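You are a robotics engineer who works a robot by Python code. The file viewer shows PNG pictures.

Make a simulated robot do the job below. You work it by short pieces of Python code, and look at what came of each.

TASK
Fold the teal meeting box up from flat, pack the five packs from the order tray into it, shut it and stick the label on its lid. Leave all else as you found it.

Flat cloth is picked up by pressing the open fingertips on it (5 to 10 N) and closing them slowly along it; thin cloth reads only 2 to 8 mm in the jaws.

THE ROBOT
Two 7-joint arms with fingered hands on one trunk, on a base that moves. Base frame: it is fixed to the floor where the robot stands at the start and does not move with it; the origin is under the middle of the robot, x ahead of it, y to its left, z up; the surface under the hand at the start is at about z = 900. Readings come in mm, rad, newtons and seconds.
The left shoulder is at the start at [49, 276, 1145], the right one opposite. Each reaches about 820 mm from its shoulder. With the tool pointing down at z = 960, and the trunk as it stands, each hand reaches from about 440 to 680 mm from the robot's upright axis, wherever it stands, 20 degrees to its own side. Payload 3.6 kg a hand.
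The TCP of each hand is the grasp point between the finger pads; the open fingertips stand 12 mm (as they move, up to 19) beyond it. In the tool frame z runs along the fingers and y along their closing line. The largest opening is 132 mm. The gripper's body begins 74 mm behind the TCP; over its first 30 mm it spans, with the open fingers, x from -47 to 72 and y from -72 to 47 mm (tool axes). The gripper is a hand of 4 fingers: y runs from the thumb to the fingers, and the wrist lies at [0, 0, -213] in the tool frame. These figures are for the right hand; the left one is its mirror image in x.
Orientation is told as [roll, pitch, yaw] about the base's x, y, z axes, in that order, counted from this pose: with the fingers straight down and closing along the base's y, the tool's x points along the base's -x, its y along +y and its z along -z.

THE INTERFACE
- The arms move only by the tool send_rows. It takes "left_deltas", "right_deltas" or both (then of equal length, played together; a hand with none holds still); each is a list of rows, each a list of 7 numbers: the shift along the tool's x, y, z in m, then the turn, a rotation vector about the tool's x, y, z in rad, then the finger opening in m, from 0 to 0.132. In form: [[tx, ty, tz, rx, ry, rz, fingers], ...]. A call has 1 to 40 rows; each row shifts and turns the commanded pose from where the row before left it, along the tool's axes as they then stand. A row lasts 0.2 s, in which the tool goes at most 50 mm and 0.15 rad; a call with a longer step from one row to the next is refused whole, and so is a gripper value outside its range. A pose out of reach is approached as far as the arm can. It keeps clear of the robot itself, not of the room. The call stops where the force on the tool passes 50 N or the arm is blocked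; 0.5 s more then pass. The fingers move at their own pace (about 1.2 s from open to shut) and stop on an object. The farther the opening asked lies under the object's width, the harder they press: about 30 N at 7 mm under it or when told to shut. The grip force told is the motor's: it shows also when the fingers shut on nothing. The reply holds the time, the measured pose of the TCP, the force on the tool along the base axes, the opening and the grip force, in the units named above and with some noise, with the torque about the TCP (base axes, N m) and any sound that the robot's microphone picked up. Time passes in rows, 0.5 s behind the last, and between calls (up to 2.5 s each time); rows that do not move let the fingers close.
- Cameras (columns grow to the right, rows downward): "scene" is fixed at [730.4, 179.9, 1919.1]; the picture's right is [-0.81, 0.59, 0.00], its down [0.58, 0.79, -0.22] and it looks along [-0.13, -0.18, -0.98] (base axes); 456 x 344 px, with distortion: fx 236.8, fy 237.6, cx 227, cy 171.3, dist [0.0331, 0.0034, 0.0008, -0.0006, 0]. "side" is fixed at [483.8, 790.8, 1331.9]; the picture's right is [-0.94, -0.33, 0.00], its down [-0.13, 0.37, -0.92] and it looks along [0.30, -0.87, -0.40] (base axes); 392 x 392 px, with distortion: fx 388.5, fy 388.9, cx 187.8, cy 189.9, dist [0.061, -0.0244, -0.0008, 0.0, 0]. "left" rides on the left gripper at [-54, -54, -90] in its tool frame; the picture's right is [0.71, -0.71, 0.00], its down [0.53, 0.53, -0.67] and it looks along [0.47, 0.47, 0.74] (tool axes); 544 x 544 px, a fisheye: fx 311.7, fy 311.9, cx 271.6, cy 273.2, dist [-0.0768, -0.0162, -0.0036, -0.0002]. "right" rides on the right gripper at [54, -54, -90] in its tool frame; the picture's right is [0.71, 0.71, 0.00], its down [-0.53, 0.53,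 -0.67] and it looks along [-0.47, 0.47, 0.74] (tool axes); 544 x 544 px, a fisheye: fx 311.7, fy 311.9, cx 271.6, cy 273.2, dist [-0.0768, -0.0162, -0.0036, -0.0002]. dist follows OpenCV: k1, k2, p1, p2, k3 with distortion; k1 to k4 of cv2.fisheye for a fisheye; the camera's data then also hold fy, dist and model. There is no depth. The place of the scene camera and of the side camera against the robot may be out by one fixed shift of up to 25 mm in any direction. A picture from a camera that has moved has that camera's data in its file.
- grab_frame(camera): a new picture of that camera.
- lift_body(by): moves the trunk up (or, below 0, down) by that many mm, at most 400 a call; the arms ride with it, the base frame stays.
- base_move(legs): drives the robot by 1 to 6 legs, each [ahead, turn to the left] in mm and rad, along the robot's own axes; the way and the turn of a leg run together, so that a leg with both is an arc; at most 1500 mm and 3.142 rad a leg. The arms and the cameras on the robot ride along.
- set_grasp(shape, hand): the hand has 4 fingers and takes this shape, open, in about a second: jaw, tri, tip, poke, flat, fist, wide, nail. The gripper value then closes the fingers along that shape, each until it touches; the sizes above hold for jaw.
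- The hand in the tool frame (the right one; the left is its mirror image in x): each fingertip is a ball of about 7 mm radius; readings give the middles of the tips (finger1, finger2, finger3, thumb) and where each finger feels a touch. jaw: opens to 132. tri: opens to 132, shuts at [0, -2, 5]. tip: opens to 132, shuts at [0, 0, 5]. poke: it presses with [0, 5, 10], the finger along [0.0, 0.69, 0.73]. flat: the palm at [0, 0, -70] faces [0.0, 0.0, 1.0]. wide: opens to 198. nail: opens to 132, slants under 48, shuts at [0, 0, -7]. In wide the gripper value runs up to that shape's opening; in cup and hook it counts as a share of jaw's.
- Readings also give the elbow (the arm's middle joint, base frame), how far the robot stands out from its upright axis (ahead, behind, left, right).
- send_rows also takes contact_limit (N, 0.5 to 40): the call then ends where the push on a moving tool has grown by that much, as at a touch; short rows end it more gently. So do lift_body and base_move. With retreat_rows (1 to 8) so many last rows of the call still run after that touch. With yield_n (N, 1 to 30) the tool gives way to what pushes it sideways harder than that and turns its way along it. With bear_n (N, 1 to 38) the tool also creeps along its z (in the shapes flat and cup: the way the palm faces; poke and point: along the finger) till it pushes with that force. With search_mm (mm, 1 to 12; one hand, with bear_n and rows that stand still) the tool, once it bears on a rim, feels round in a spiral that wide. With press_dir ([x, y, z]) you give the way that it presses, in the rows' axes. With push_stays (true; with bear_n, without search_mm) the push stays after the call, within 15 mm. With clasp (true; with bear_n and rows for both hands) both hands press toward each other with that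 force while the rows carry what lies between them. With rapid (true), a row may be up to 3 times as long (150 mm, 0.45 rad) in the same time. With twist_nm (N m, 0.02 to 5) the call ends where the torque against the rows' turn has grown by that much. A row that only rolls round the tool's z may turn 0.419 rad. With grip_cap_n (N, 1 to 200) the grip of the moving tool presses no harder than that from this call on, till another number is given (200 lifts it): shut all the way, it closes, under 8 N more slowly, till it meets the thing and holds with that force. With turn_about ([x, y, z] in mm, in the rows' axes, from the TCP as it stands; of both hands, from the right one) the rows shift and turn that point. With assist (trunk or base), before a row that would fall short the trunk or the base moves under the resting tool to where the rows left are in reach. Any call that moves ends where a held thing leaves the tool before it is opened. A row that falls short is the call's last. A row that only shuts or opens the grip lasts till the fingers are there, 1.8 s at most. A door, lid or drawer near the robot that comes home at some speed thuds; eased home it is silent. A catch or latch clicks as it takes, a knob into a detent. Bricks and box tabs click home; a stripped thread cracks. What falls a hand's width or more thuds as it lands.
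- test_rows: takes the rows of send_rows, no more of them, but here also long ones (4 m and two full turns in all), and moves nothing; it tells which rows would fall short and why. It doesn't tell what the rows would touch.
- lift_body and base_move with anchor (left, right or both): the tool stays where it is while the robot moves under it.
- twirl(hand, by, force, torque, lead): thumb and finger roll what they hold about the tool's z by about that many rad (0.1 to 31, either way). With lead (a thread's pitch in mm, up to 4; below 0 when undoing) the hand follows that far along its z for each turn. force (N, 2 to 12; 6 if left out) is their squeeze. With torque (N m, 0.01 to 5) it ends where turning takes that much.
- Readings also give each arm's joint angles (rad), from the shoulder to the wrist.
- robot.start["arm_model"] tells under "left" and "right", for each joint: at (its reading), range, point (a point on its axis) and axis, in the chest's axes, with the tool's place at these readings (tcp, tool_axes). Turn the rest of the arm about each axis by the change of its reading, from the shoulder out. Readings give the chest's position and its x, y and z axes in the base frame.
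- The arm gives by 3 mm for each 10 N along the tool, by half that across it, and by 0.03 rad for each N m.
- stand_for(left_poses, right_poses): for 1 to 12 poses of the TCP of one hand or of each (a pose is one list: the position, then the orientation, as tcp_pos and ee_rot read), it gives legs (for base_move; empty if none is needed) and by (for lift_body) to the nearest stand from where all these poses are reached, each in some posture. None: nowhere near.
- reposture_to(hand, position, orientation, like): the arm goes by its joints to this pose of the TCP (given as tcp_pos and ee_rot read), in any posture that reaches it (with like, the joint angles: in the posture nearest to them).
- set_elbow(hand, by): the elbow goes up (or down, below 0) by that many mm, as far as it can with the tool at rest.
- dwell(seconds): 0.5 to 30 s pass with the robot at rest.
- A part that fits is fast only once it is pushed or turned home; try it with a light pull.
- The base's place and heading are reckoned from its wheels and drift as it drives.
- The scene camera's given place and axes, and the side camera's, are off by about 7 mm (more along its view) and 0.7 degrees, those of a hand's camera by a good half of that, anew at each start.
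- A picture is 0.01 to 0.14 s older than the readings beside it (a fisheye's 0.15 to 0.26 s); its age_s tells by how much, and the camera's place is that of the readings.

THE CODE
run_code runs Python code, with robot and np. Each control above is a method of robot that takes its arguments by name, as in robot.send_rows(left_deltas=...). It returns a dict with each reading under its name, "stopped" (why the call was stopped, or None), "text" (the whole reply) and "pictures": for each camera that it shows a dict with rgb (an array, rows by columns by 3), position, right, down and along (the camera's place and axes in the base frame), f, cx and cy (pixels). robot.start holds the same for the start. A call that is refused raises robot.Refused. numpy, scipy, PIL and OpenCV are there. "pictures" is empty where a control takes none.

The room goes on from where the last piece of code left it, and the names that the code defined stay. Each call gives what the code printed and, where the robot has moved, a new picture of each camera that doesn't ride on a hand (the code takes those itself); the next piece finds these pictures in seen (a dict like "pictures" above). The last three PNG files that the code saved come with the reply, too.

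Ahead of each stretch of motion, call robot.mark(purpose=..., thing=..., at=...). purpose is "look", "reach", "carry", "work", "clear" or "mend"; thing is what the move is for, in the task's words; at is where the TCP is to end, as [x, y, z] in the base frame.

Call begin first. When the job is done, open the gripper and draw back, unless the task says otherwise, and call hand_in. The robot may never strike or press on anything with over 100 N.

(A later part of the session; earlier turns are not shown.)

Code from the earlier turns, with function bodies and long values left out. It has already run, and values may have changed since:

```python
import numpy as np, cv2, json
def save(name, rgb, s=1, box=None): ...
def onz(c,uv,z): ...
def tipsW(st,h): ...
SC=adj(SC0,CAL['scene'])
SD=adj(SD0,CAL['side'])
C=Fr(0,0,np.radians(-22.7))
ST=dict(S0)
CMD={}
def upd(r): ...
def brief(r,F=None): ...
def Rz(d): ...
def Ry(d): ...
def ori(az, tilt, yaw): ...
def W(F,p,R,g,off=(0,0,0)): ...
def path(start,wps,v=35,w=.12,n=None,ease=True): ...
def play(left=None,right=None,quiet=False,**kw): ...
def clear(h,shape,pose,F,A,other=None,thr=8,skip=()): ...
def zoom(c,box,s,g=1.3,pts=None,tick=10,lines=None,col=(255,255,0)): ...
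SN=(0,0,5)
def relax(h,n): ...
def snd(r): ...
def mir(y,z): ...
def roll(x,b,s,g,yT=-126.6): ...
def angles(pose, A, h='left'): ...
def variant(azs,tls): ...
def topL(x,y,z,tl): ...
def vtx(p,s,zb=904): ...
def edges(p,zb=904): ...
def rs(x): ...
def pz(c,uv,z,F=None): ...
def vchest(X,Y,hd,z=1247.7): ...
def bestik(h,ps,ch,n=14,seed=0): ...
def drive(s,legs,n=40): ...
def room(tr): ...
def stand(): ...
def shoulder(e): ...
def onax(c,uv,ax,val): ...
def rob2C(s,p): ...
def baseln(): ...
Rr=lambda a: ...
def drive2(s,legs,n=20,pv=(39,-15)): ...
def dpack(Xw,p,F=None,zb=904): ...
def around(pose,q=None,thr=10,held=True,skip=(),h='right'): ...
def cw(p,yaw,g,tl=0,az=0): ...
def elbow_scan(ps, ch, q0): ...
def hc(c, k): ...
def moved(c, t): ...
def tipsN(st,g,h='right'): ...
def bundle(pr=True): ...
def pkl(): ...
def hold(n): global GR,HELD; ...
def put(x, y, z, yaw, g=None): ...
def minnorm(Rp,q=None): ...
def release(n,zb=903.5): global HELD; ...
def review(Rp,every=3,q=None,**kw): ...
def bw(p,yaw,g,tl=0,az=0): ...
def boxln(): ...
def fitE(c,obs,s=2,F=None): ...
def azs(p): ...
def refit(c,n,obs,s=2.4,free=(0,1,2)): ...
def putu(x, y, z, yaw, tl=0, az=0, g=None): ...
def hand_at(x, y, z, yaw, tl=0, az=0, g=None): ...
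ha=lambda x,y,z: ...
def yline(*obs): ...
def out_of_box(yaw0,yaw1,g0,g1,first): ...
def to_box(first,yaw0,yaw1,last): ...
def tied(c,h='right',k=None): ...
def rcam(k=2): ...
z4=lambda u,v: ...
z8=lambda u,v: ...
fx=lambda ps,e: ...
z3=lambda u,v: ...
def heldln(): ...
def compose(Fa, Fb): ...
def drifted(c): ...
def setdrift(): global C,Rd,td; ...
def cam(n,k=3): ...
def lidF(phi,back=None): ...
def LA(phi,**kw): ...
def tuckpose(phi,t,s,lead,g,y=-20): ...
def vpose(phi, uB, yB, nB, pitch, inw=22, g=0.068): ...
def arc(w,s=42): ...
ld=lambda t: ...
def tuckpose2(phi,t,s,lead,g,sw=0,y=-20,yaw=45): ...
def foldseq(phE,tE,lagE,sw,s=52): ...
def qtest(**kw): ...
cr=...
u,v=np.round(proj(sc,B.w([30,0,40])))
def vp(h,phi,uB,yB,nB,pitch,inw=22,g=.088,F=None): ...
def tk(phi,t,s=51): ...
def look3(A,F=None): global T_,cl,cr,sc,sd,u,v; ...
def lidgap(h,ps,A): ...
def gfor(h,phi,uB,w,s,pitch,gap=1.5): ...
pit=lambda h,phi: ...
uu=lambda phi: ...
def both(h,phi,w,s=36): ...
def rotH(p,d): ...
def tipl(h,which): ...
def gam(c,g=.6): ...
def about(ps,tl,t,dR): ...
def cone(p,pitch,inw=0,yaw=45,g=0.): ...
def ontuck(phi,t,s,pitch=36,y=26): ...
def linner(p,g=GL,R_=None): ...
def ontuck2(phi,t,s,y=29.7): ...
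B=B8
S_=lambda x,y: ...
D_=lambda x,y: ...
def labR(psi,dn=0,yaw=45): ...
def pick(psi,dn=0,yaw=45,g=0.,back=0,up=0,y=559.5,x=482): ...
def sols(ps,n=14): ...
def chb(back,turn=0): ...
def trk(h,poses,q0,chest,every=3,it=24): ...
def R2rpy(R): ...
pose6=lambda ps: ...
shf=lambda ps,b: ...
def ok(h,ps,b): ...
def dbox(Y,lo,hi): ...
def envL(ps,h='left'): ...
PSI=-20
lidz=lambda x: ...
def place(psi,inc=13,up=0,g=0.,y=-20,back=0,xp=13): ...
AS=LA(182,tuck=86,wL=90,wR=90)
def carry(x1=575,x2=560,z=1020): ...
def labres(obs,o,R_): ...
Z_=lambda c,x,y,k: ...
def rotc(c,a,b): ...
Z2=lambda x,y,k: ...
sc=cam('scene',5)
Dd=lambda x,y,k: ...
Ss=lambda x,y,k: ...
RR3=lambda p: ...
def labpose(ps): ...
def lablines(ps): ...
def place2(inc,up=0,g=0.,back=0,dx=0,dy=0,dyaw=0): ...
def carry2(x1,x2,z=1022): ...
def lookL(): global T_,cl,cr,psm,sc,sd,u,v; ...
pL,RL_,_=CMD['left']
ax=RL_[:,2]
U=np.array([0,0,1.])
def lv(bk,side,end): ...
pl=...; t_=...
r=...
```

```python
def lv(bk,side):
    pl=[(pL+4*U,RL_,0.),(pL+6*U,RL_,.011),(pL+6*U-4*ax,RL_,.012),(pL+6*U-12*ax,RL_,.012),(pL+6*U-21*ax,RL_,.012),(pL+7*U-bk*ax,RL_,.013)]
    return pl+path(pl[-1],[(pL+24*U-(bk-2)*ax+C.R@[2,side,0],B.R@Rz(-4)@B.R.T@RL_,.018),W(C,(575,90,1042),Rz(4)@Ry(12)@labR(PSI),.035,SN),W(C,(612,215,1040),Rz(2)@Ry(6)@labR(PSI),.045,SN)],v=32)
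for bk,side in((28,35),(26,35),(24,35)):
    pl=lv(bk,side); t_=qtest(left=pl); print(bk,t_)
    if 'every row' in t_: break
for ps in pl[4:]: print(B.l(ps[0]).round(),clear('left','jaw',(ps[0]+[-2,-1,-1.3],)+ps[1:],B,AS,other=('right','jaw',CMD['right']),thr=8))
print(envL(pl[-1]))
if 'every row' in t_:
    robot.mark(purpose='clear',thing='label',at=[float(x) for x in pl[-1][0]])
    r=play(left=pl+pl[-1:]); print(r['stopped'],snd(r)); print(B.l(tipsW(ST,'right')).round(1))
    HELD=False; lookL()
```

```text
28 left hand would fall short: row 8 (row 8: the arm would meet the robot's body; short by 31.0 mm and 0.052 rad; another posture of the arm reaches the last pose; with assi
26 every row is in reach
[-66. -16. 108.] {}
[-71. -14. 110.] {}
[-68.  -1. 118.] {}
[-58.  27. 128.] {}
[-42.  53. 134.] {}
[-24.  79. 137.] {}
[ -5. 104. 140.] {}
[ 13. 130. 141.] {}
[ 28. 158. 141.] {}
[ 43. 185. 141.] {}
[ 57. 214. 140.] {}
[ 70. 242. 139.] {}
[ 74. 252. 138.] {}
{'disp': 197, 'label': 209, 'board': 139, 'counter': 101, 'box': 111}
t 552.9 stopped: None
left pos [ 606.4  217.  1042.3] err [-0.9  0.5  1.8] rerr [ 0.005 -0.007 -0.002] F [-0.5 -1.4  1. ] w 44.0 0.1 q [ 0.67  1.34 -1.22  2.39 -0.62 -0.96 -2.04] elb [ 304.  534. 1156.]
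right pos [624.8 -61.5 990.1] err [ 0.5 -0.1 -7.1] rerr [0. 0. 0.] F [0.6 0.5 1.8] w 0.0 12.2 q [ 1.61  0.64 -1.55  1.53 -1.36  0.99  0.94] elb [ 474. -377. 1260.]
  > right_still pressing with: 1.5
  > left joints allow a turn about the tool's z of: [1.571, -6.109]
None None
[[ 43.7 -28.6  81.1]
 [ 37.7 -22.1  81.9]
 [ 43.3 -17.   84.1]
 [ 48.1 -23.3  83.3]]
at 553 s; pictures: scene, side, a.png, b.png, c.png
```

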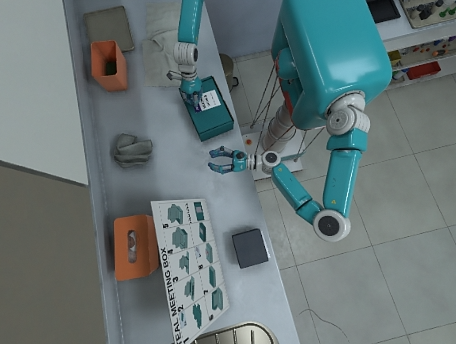

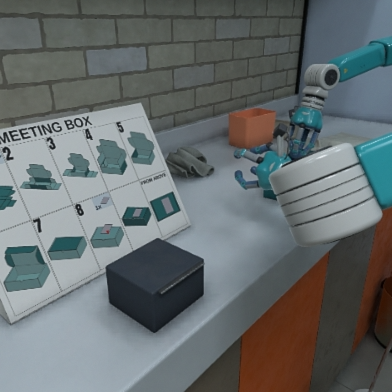

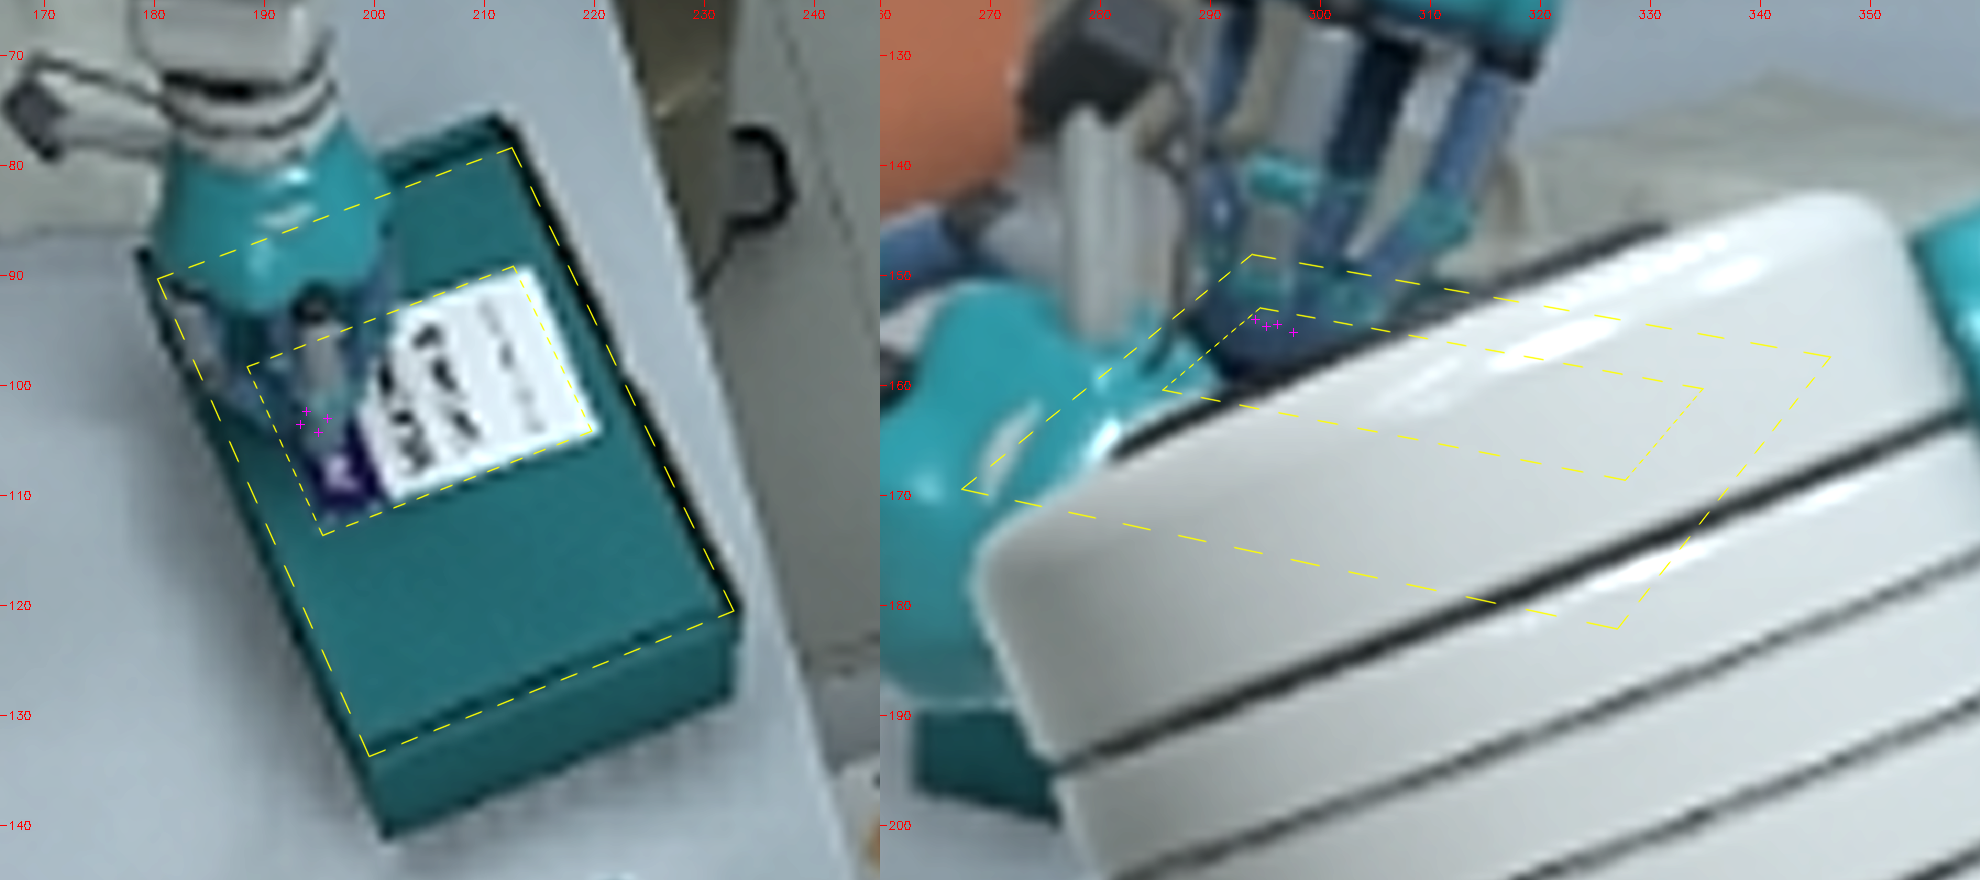

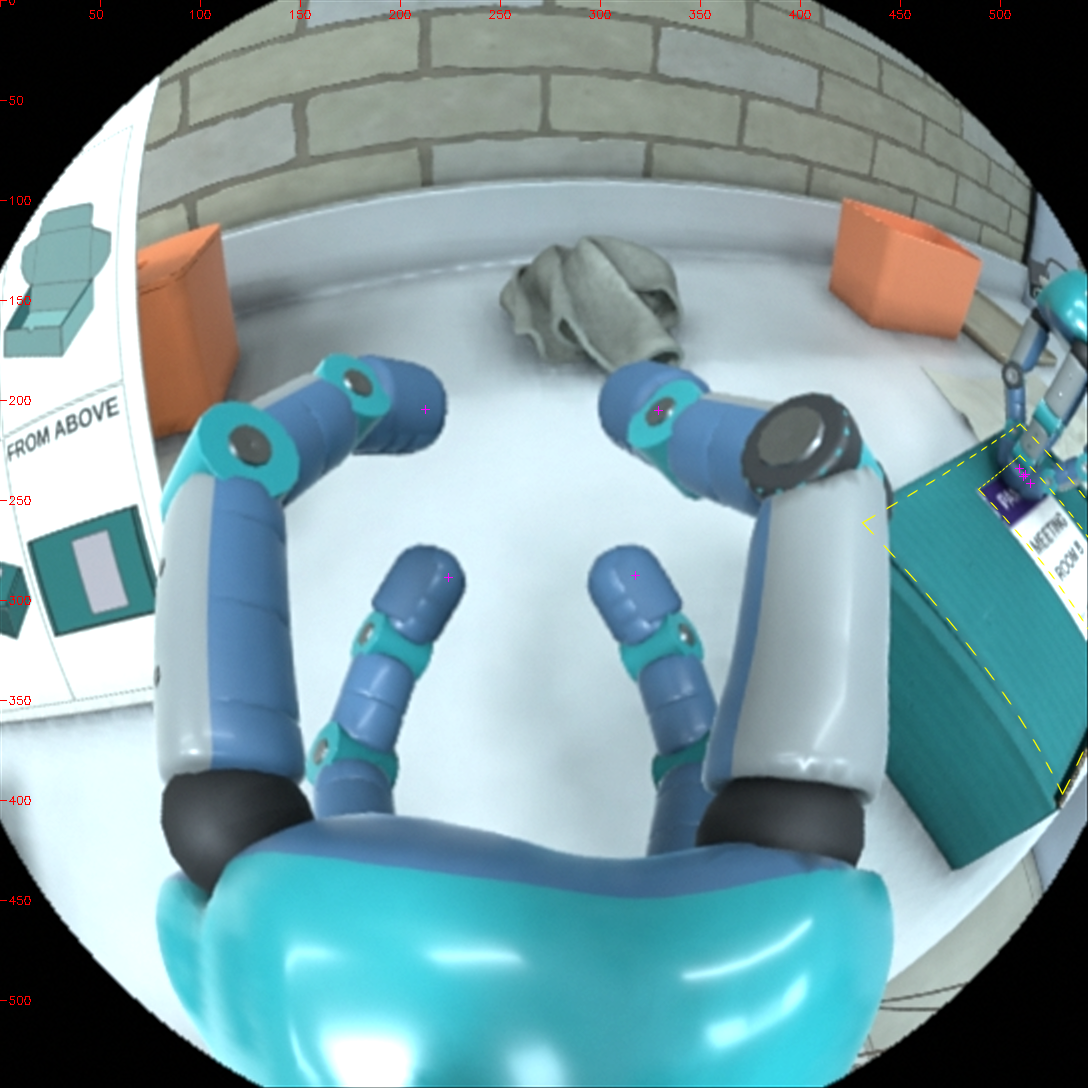

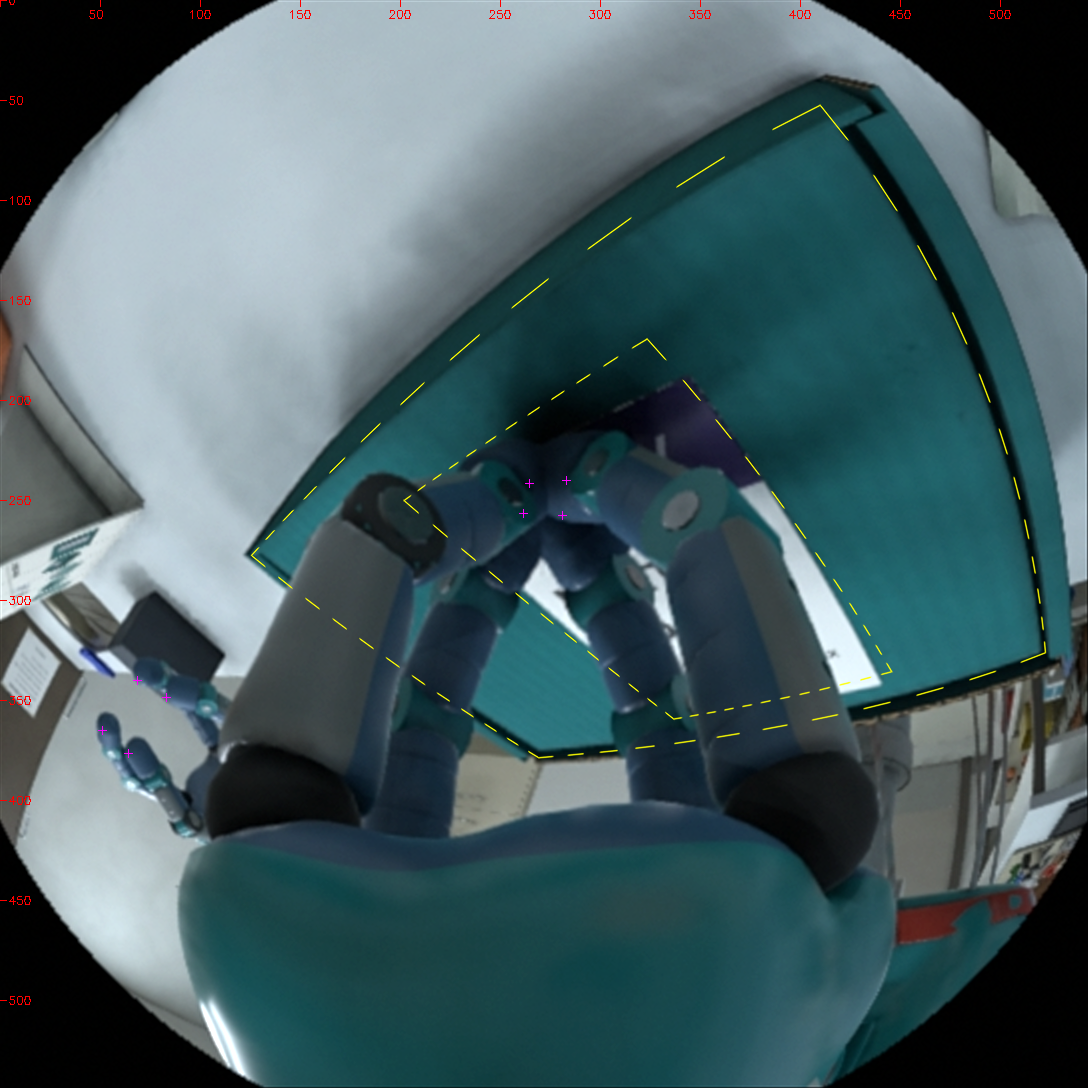

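```python
def onlid(c,uv):
    x=B.l(onz(c,uv,902+73.5))
    for _ in range(2): x=B.l(onz(c,uv,902+lidz(x[0])))
    return x.round(1)
for nm,p in(('BR',(688,378)),('FR',(882,685)),('mR',(762,482)),('hinge R',(838,118)),('lid FR',(1040,657)),('lid front',(860,708)),('lid FL',(540,755))): print(nm,onlid(cr,np.array(p)/2))
for nm,p in(('FR',(528,265)),('FL',(603,432)),('mL',(392,503)),('BL',(322,520)),('lid FL',(728,605)),('lid BL',(368,740))): print('scene',nm,onlid(sc,np.array([u-40+p[0]/11,v-40+p[1]/11])))
```

```text
BR [[ 47.3 -59.5  74.9]
 [ 45.8 -57.8  71.3]
 [ 47.7 -60.   75.8]]
FR [[-61.3 -53.6  71.2]
 [-60.9 -53.7  71.5]
 [-54.3 -56.   75.7]]
mR [[ 21.  -58.1  74. ]
 [ 19.2 -56.7  71.3]
 [ 22.3 -58.9  75.8]]
hinge R [[  72.5 -109.    75.8]
 [  71.7 -109.4   69.6]
 [  72.5 -109.    75.9]]
lid FR [[ -73.7 -105.9   70.8]
 [ -75.6 -105.9   69.7]
 [ -65.5 -105.8   75.7]]
lid front [[-71.5 -42.7  70.9]
 [-69.9 -43.3  71.8]
 [-63.6 -45.8  75.7]]
lid FL [[-70.3 100.3  70.9]
 [-60.8  87.8  76.7]
 [-62.4  89.9  75.7]]
scene FR [[-60.7 -56.5  71.2]
 [-60.7 -56.4  71.4]
 [-59.8 -53.8  75.7]]
scene FL [[-59.2  20.9  71.3]
 [-58.6  22.2  74. ]
 [-58.3  23.1  75.7]]
scene mL [[27.6 16.7 74.2]
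 [27.6 16.5 73.9]
 [27.8 17.5 75.8]]
scene BL [[55.  12.8 75.2]
 [54.9 12.1 73.7]
 [55.1 13.2 75.9]]
scene lid FL [[-74.3 105.9  70.8]
 [-73.  108.4  76.9]
 [-73.3 108.   75.7]]
scene lid BL [[ 73.2 102.7  75.8]
 [ 73.2 103.2  76.8]
 [ 73.2 102.8  75.9]]
at 553 s; pictures: none, as the robot has not moved
```

```python
def pat(n):
    d=CMD['right'][1].T@np.array([0,0,-1.])
    r=play(right=[CMD['right']]*5,bear_n=n,press_dir=[float(x) for x in d],quiet=True)
    print('pat',r['stopped'],snd(r),np.round(r.get('right_mean force',r['right_contact_force']),1),B.l(tipsW(ST,'right')).mean(0).round(1))
    f=r['right_contact_force'][2]; relax('right',.6*f); CMD['right']=(CMD['right'][0],CMD['right'][1],0.); return r
CMD['right']=(CMD['right'][0],CMD['right'][1],0.)
robot.mark(purpose='work',thing='label',at=[float(x) for x in cone((-48,-18,80),3,4,90)[0]])
pat(12)
eR=B.R@np.array([1.,.8,-2.])
for x0,x1,tl in((43,-5,7),(-5,-47,3)):
    p=CMD['right'][0]; e_=fx(cone((x1,-19,lidz(x1)+10.5),3,tl,90),eR)
    pr=path(CMD['right'],[(p+np.array([0,0,11.])+B.R@[-3,0,0],CMD['right'][1],0.),fx(cone((x1+8,-19,lidz(x1)+20),3,tl,90),eR),e_],n=6)
    r=play(right=pr,quiet=True); print(r['stopped'],B.l(tipsW(ST,'right')).mean(0).round(1))
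    if r['stopped']: break
    pat(14)
lookL()
```

```text
pat None None [-0.4 -1.4  9.8] [ 43.5 -22.6  82.4]
None [ -7.7 -19.3  81.6]
pat None None [-2.8 -1.1 11.8] [ -6.4 -19.8  79.5]
None [-48.4 -20.2  80.2]
pat None None [-1.9 -1.  12. ] [-48.4 -19.8  77.7]
at 560 s; pictures: scene, side, a.png, b.png, c.png
```

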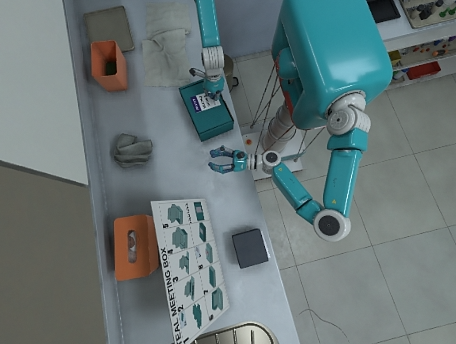

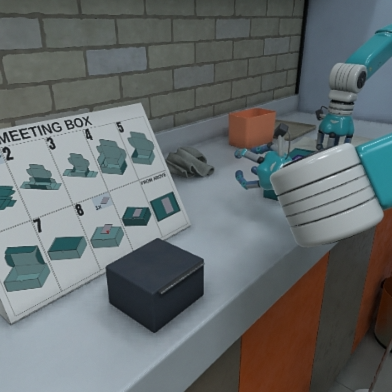

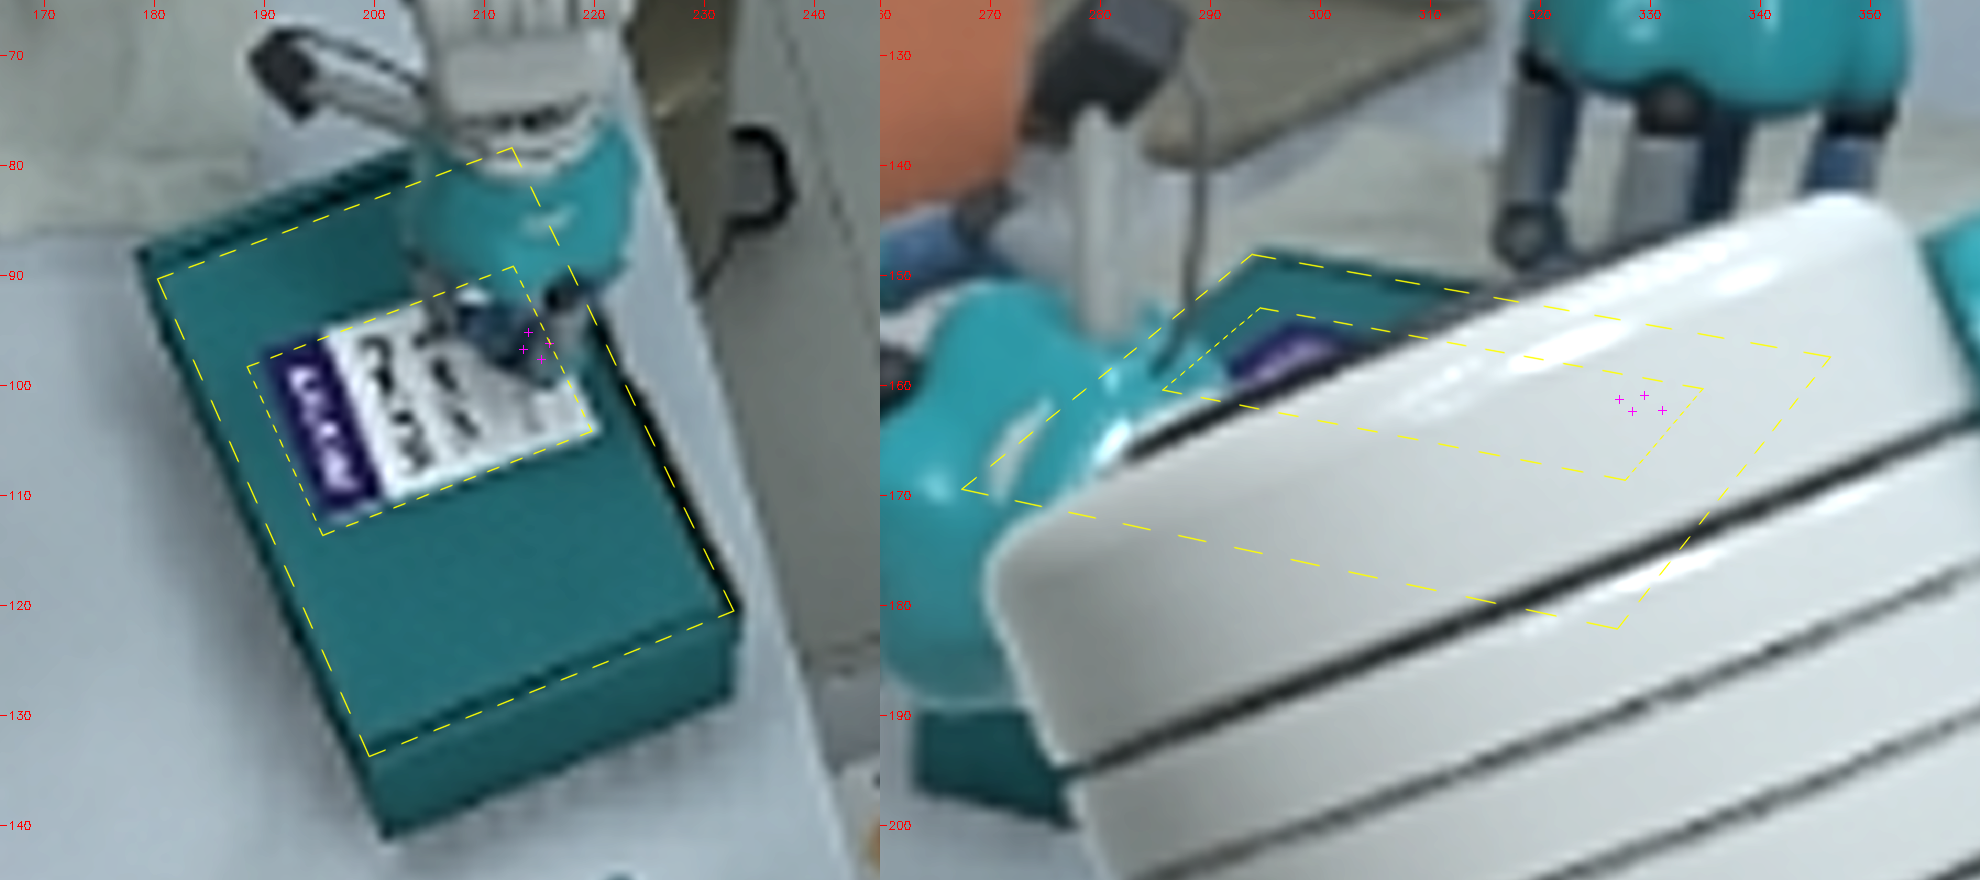

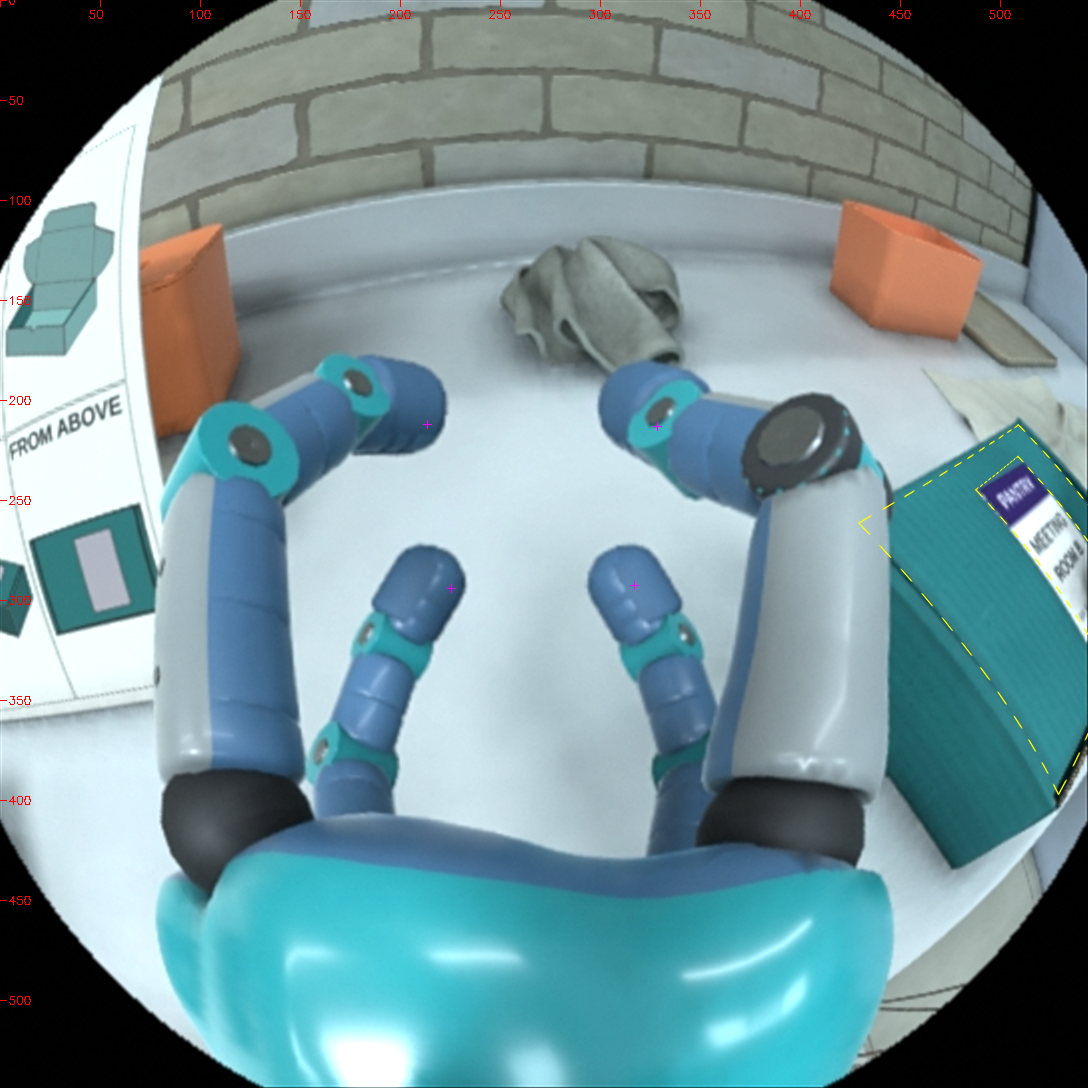

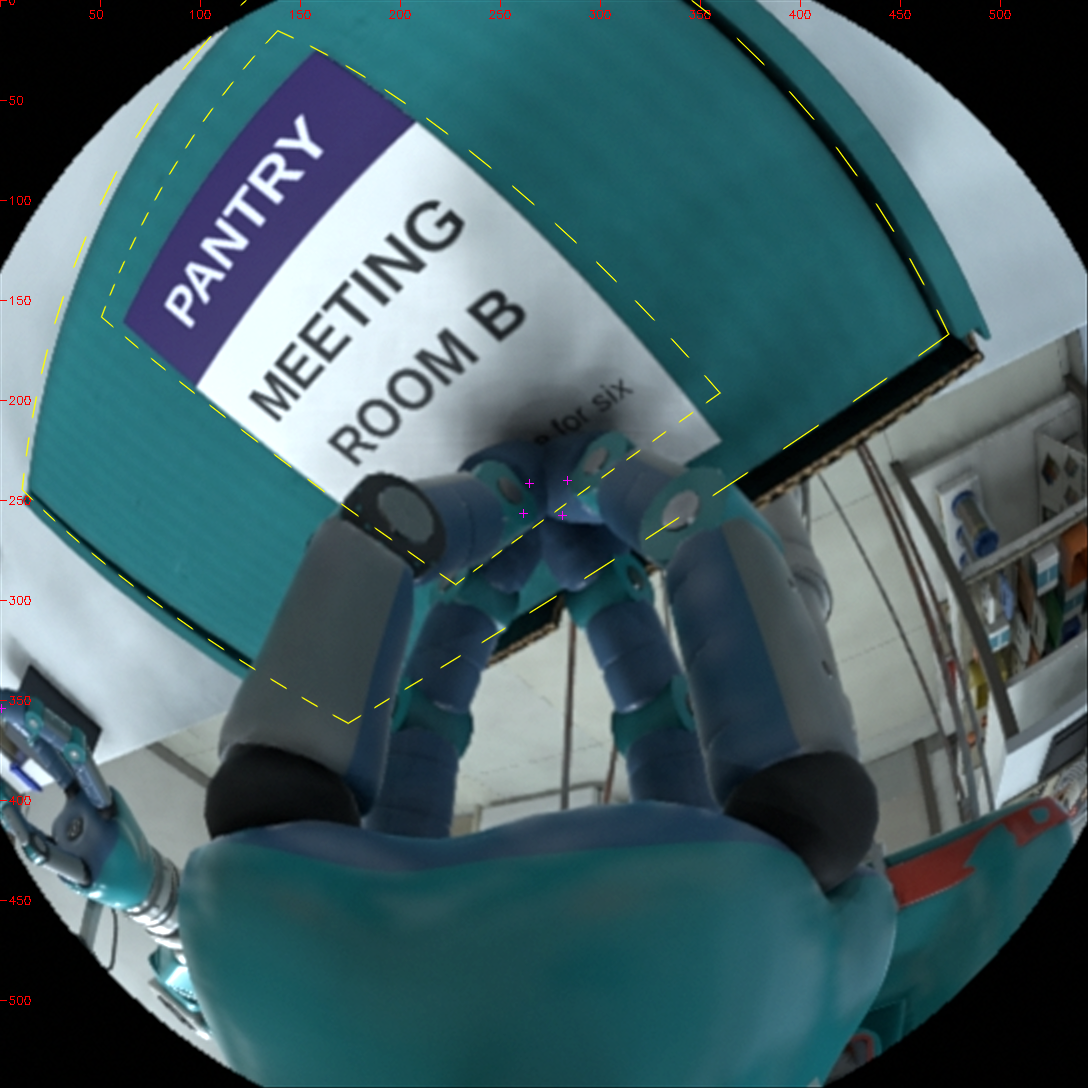

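```python
def labmeas():
    c=cam('scene',8); return c
sc0=sc; cr0=cr
p,R,_=CMD['right']; d=R.T@np.array([0,0,-1.])
pr=[(p+[0,0,3.],R,0.)]*3+[(p+[0,0,3.]+B.R@[x,0,0],R,0.) for x in(2,5,8,11,13)]
robot.mark(purpose='work',thing='label',at=[float(x) for x in pr[-1][0]])
r=play(right=pr,bear_n=3,press_dir=[float(x) for x in d]); print(r['stopped'],snd(r),B.l(tipsW(ST,'right')).mean(0).round(1))
relax('right',2); CMD['right']=(CMD['right'][0],CMD['right'][1],0.)
lookL()
a=zoom(sc0,(u-35,v-35,u+35,v+35),12); b=zoom(sc,(u-35,v-35,u+35,v+35),12); save('b.png',np.hstack([a,b]))
```

```text
t 561.6 stopped: None
left pos [ 606.2  216.3 1040.9] err [-1.  -0.2  0.4] rerr [ 0.001 -0.006 -0.005] F [ 0.1  0.5 -0.7] w 44.0 0.1 q [ 0.67  1.34 -1.22  2.39 -0.62 -0.96 -2.04] elb [ 304.  534. 1156.]
right pos [547.1 -69.7 986.2] err [0.1 1.1 2.5] rerr [0.001 0.007 0.   ] F [-1.8 -0.   2.6] w 0.0 12.2 q [ 1.75  0.58 -1.64  1.76 -1.42  1.15  1.27] elb [ 474. -348. 1294.]
  > right joints allow a turn about the tool's z of: [1.745, -4.189]
None None [-35.2 -18.5  78.3]
at 562 s; pictures: scene, side, a.png, c.png, b.png
```

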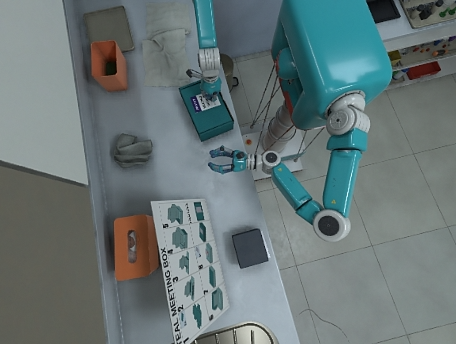

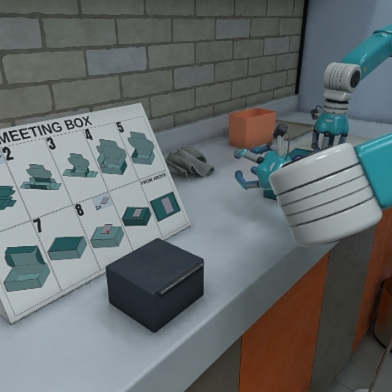

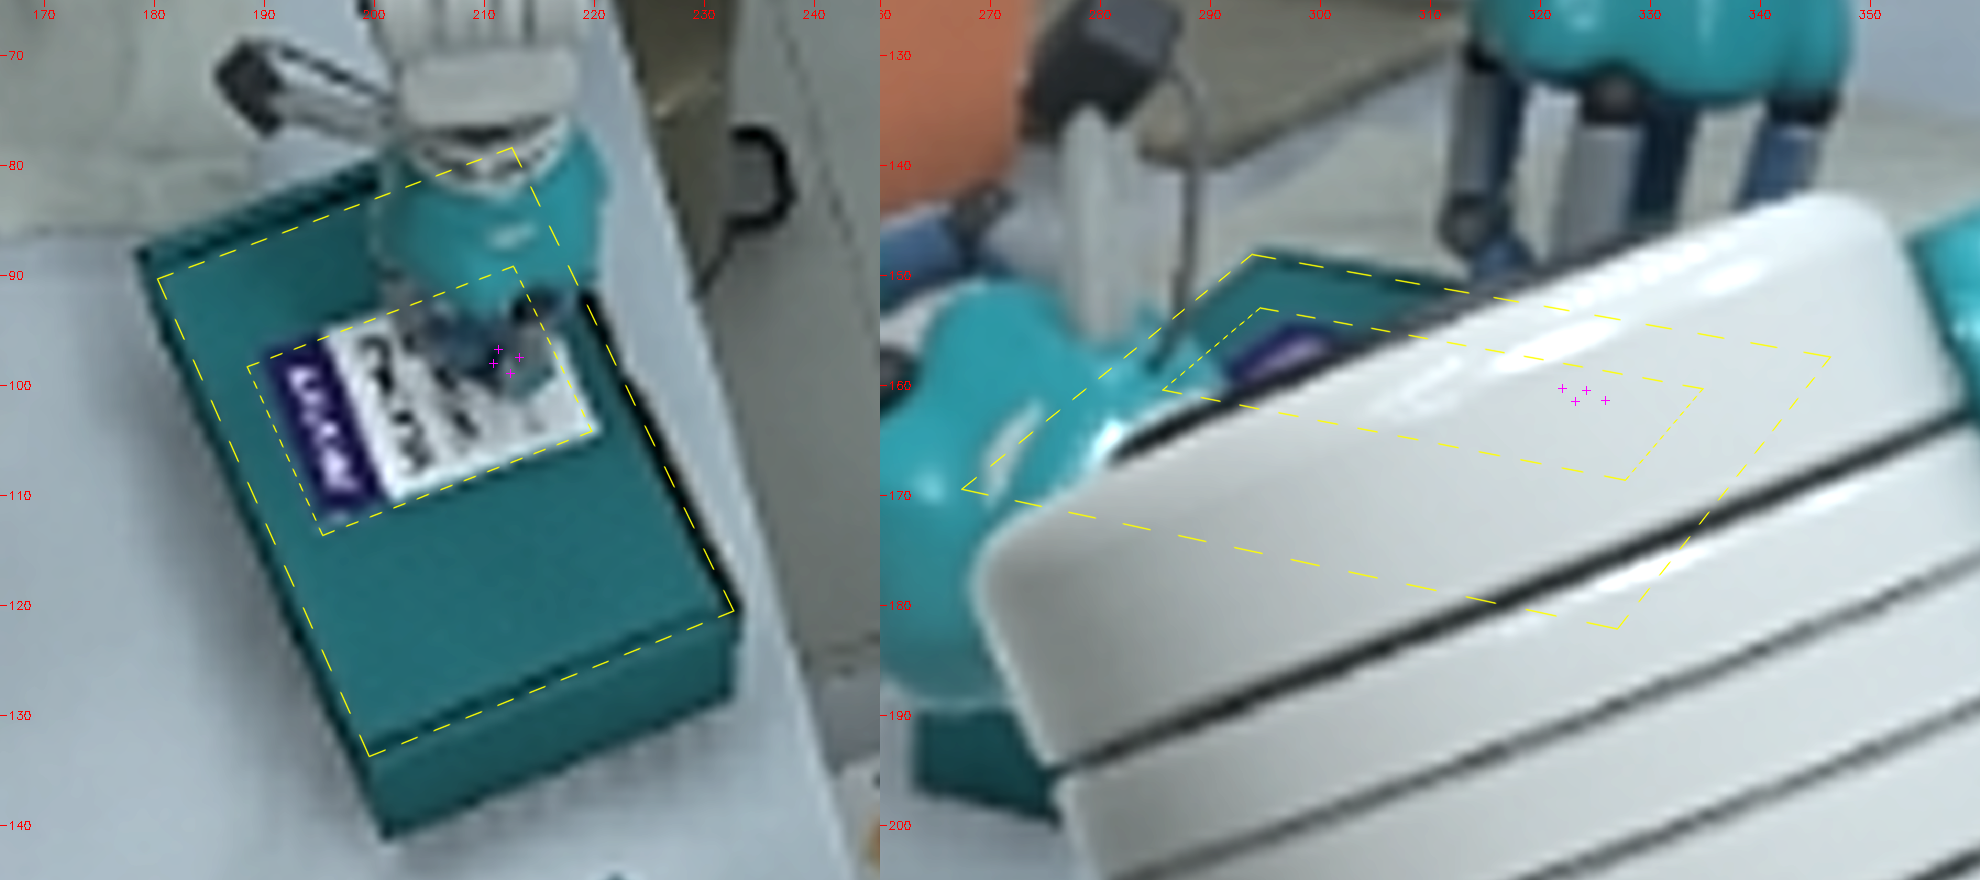

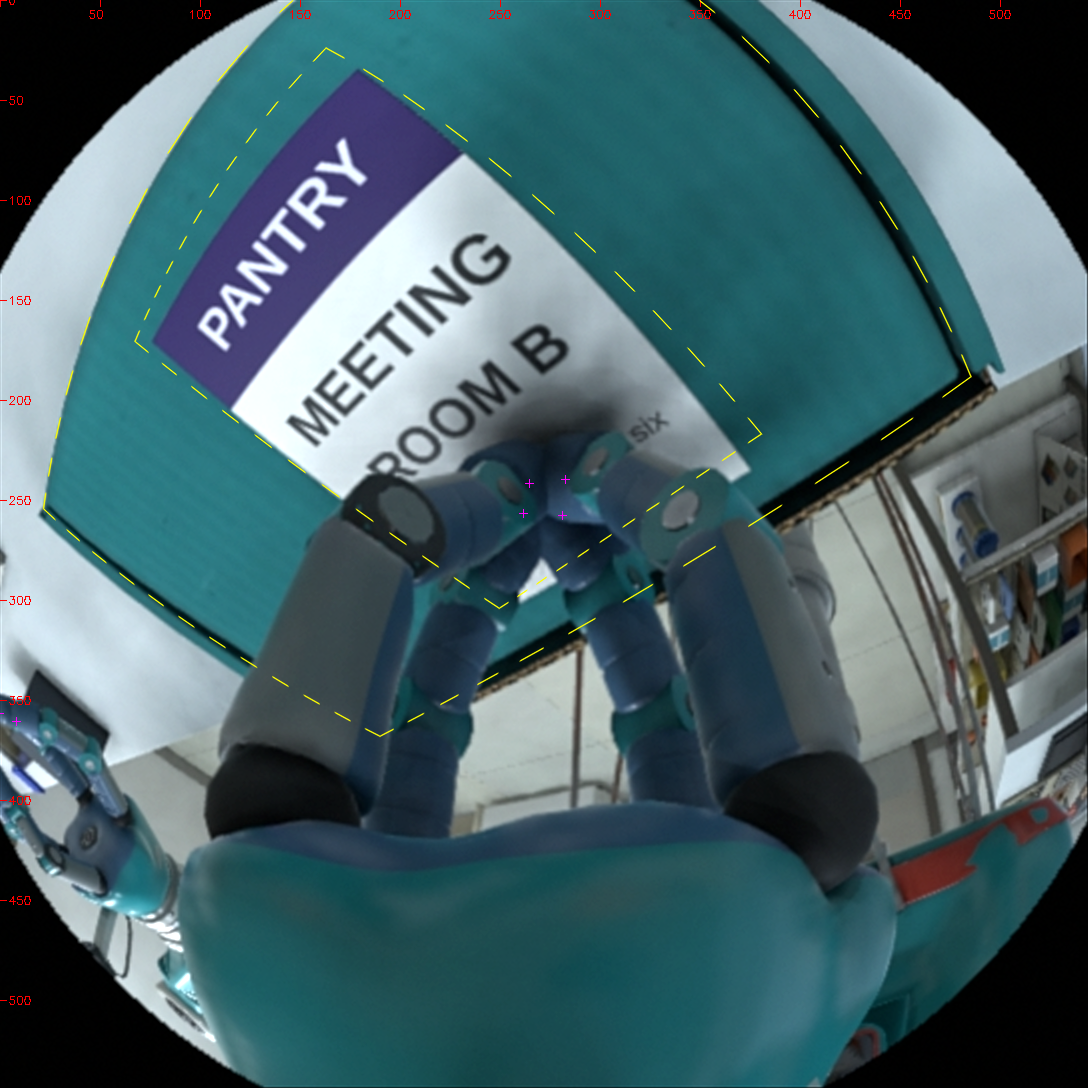

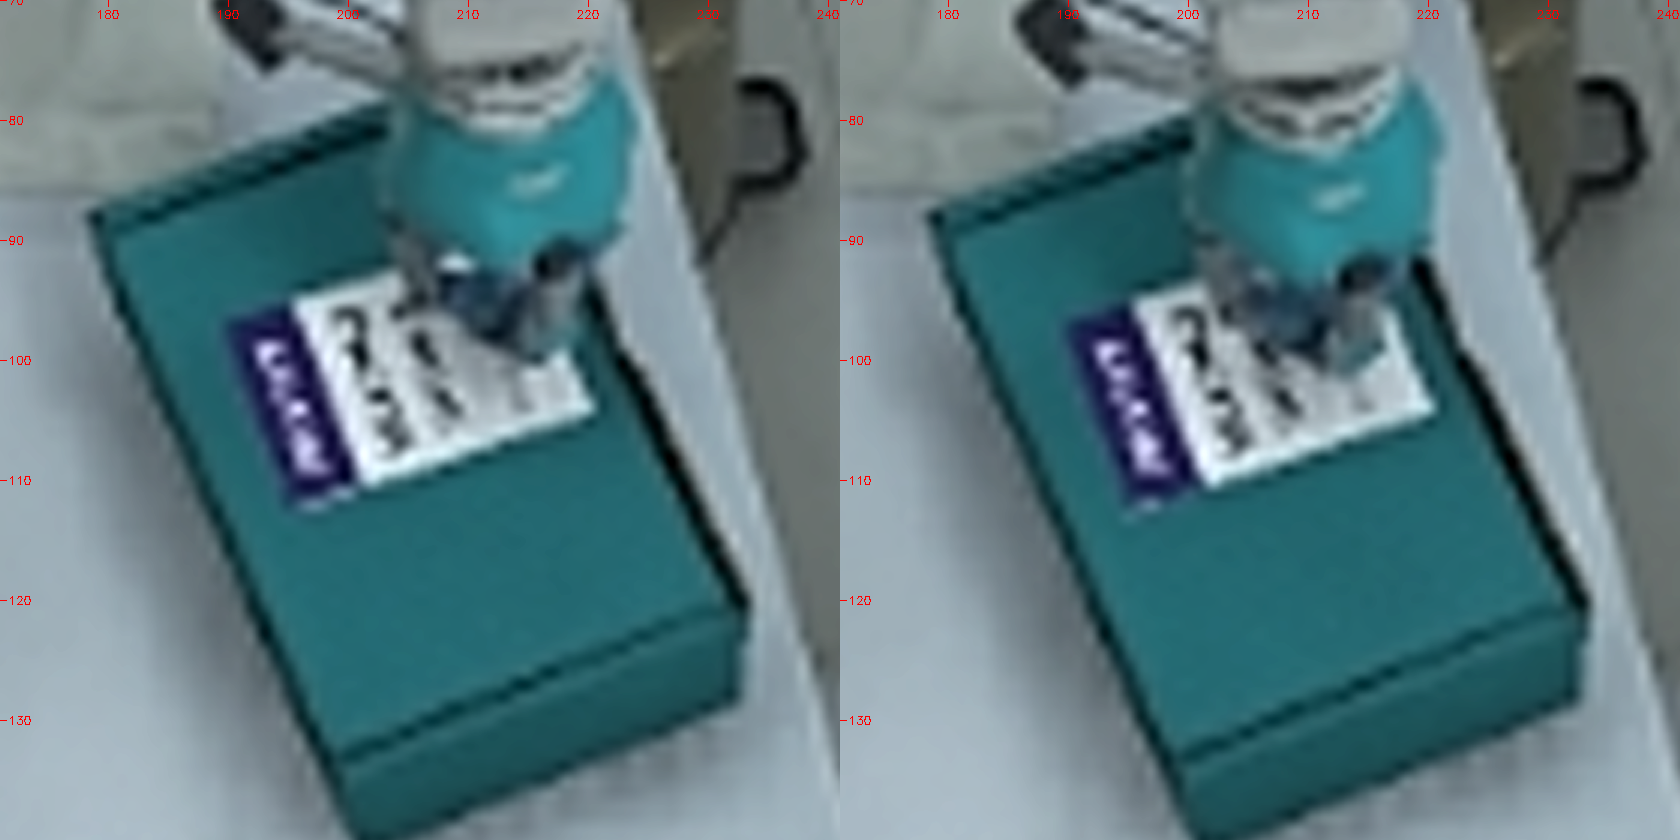

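```python
p,R,_=CMD['right']
Rw=[(p+np.array([0,0,35.]),R,.004),W(C,(535,-170,1085),ori(90,4,95),.045,SN),W(C,(505,-270,1120),ori(90,4,90),.075,SN)]
pr=path(CMD['right'],Rw,v=30)
for end in((520,400,1060),(540,380,1050),(560,350,1045)):
    pl=path(CMD['left'],[W(C,(585,300,1045),Ry(6)@labR(PSI+3),.06,SN),W(C,end,Ry(8)@labR(PSI+6),.075,SN)],n=len(pr))
    t_=qtest(left=pl,right=pr); print(end,t_,{k:min(envL(x)[k] for x in pl) for k in('disp','board','counter')})
    if 'every row' in t_: break
if 'every row' in t_:
    robot.mark(purpose='clear',thing='meeting box',at=[float(x) for x in pr[-1][0]])
    r=play(left=pl+pl[-1:],right=pr+pr[-1:]); print(r['stopped'],snd(r))
    sc=cam('scene',8); sd=cam('side',8); cr=rcam(2)
    save('a.png',np.hstack([zoom(SC,(60,0,300,344),3),zoom(sc,(60,0,300,344),3)]))
    save('b.png',np.hstack([zoom(SD,(0,80,392,340),2.4),zoom(sd,(0,80,392,340),2.4)]))
    save('c.png',zoom(cr,(0,0,544,544),2,tick=50))
```

```text
(520, 400, 1060) every row is in reach {'disp': 61, 'board': 123, 'counter': 100}
t 564.6 stopped: None
left pos [ 513.3  401.1 1059.8] err [-1.9 -0.1 -0.9] rerr [-0.003 -0.008 -0.006] F [-0.4 -0.2  0.3] w 74.0 0.1 q [ 0.28  2.05 -1.22  2.41 -1.3  -0.93 -1.13] elb [ 179.  547. 1329.]
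right pos [ 504.5 -272.  1126.3] err [-0.5 -1.7  1.3] rerr [-0.007 -0.     0.005] F [ 0.4 -0.6  0.7] w 74.1 0.0 q [ 1.85  1.31 -1.52  2.1  -1.14  1.41  1.09] elb [ 349. -527. 1357.]
  > left joints allow a turn about the tool's z of: [1.745, -4.014]
  > right joints allow a turn about the tool's z of: [1.92, -4.189]
None None
at 565 s; pictures: scene, side, a.png, b.png, c.png
```

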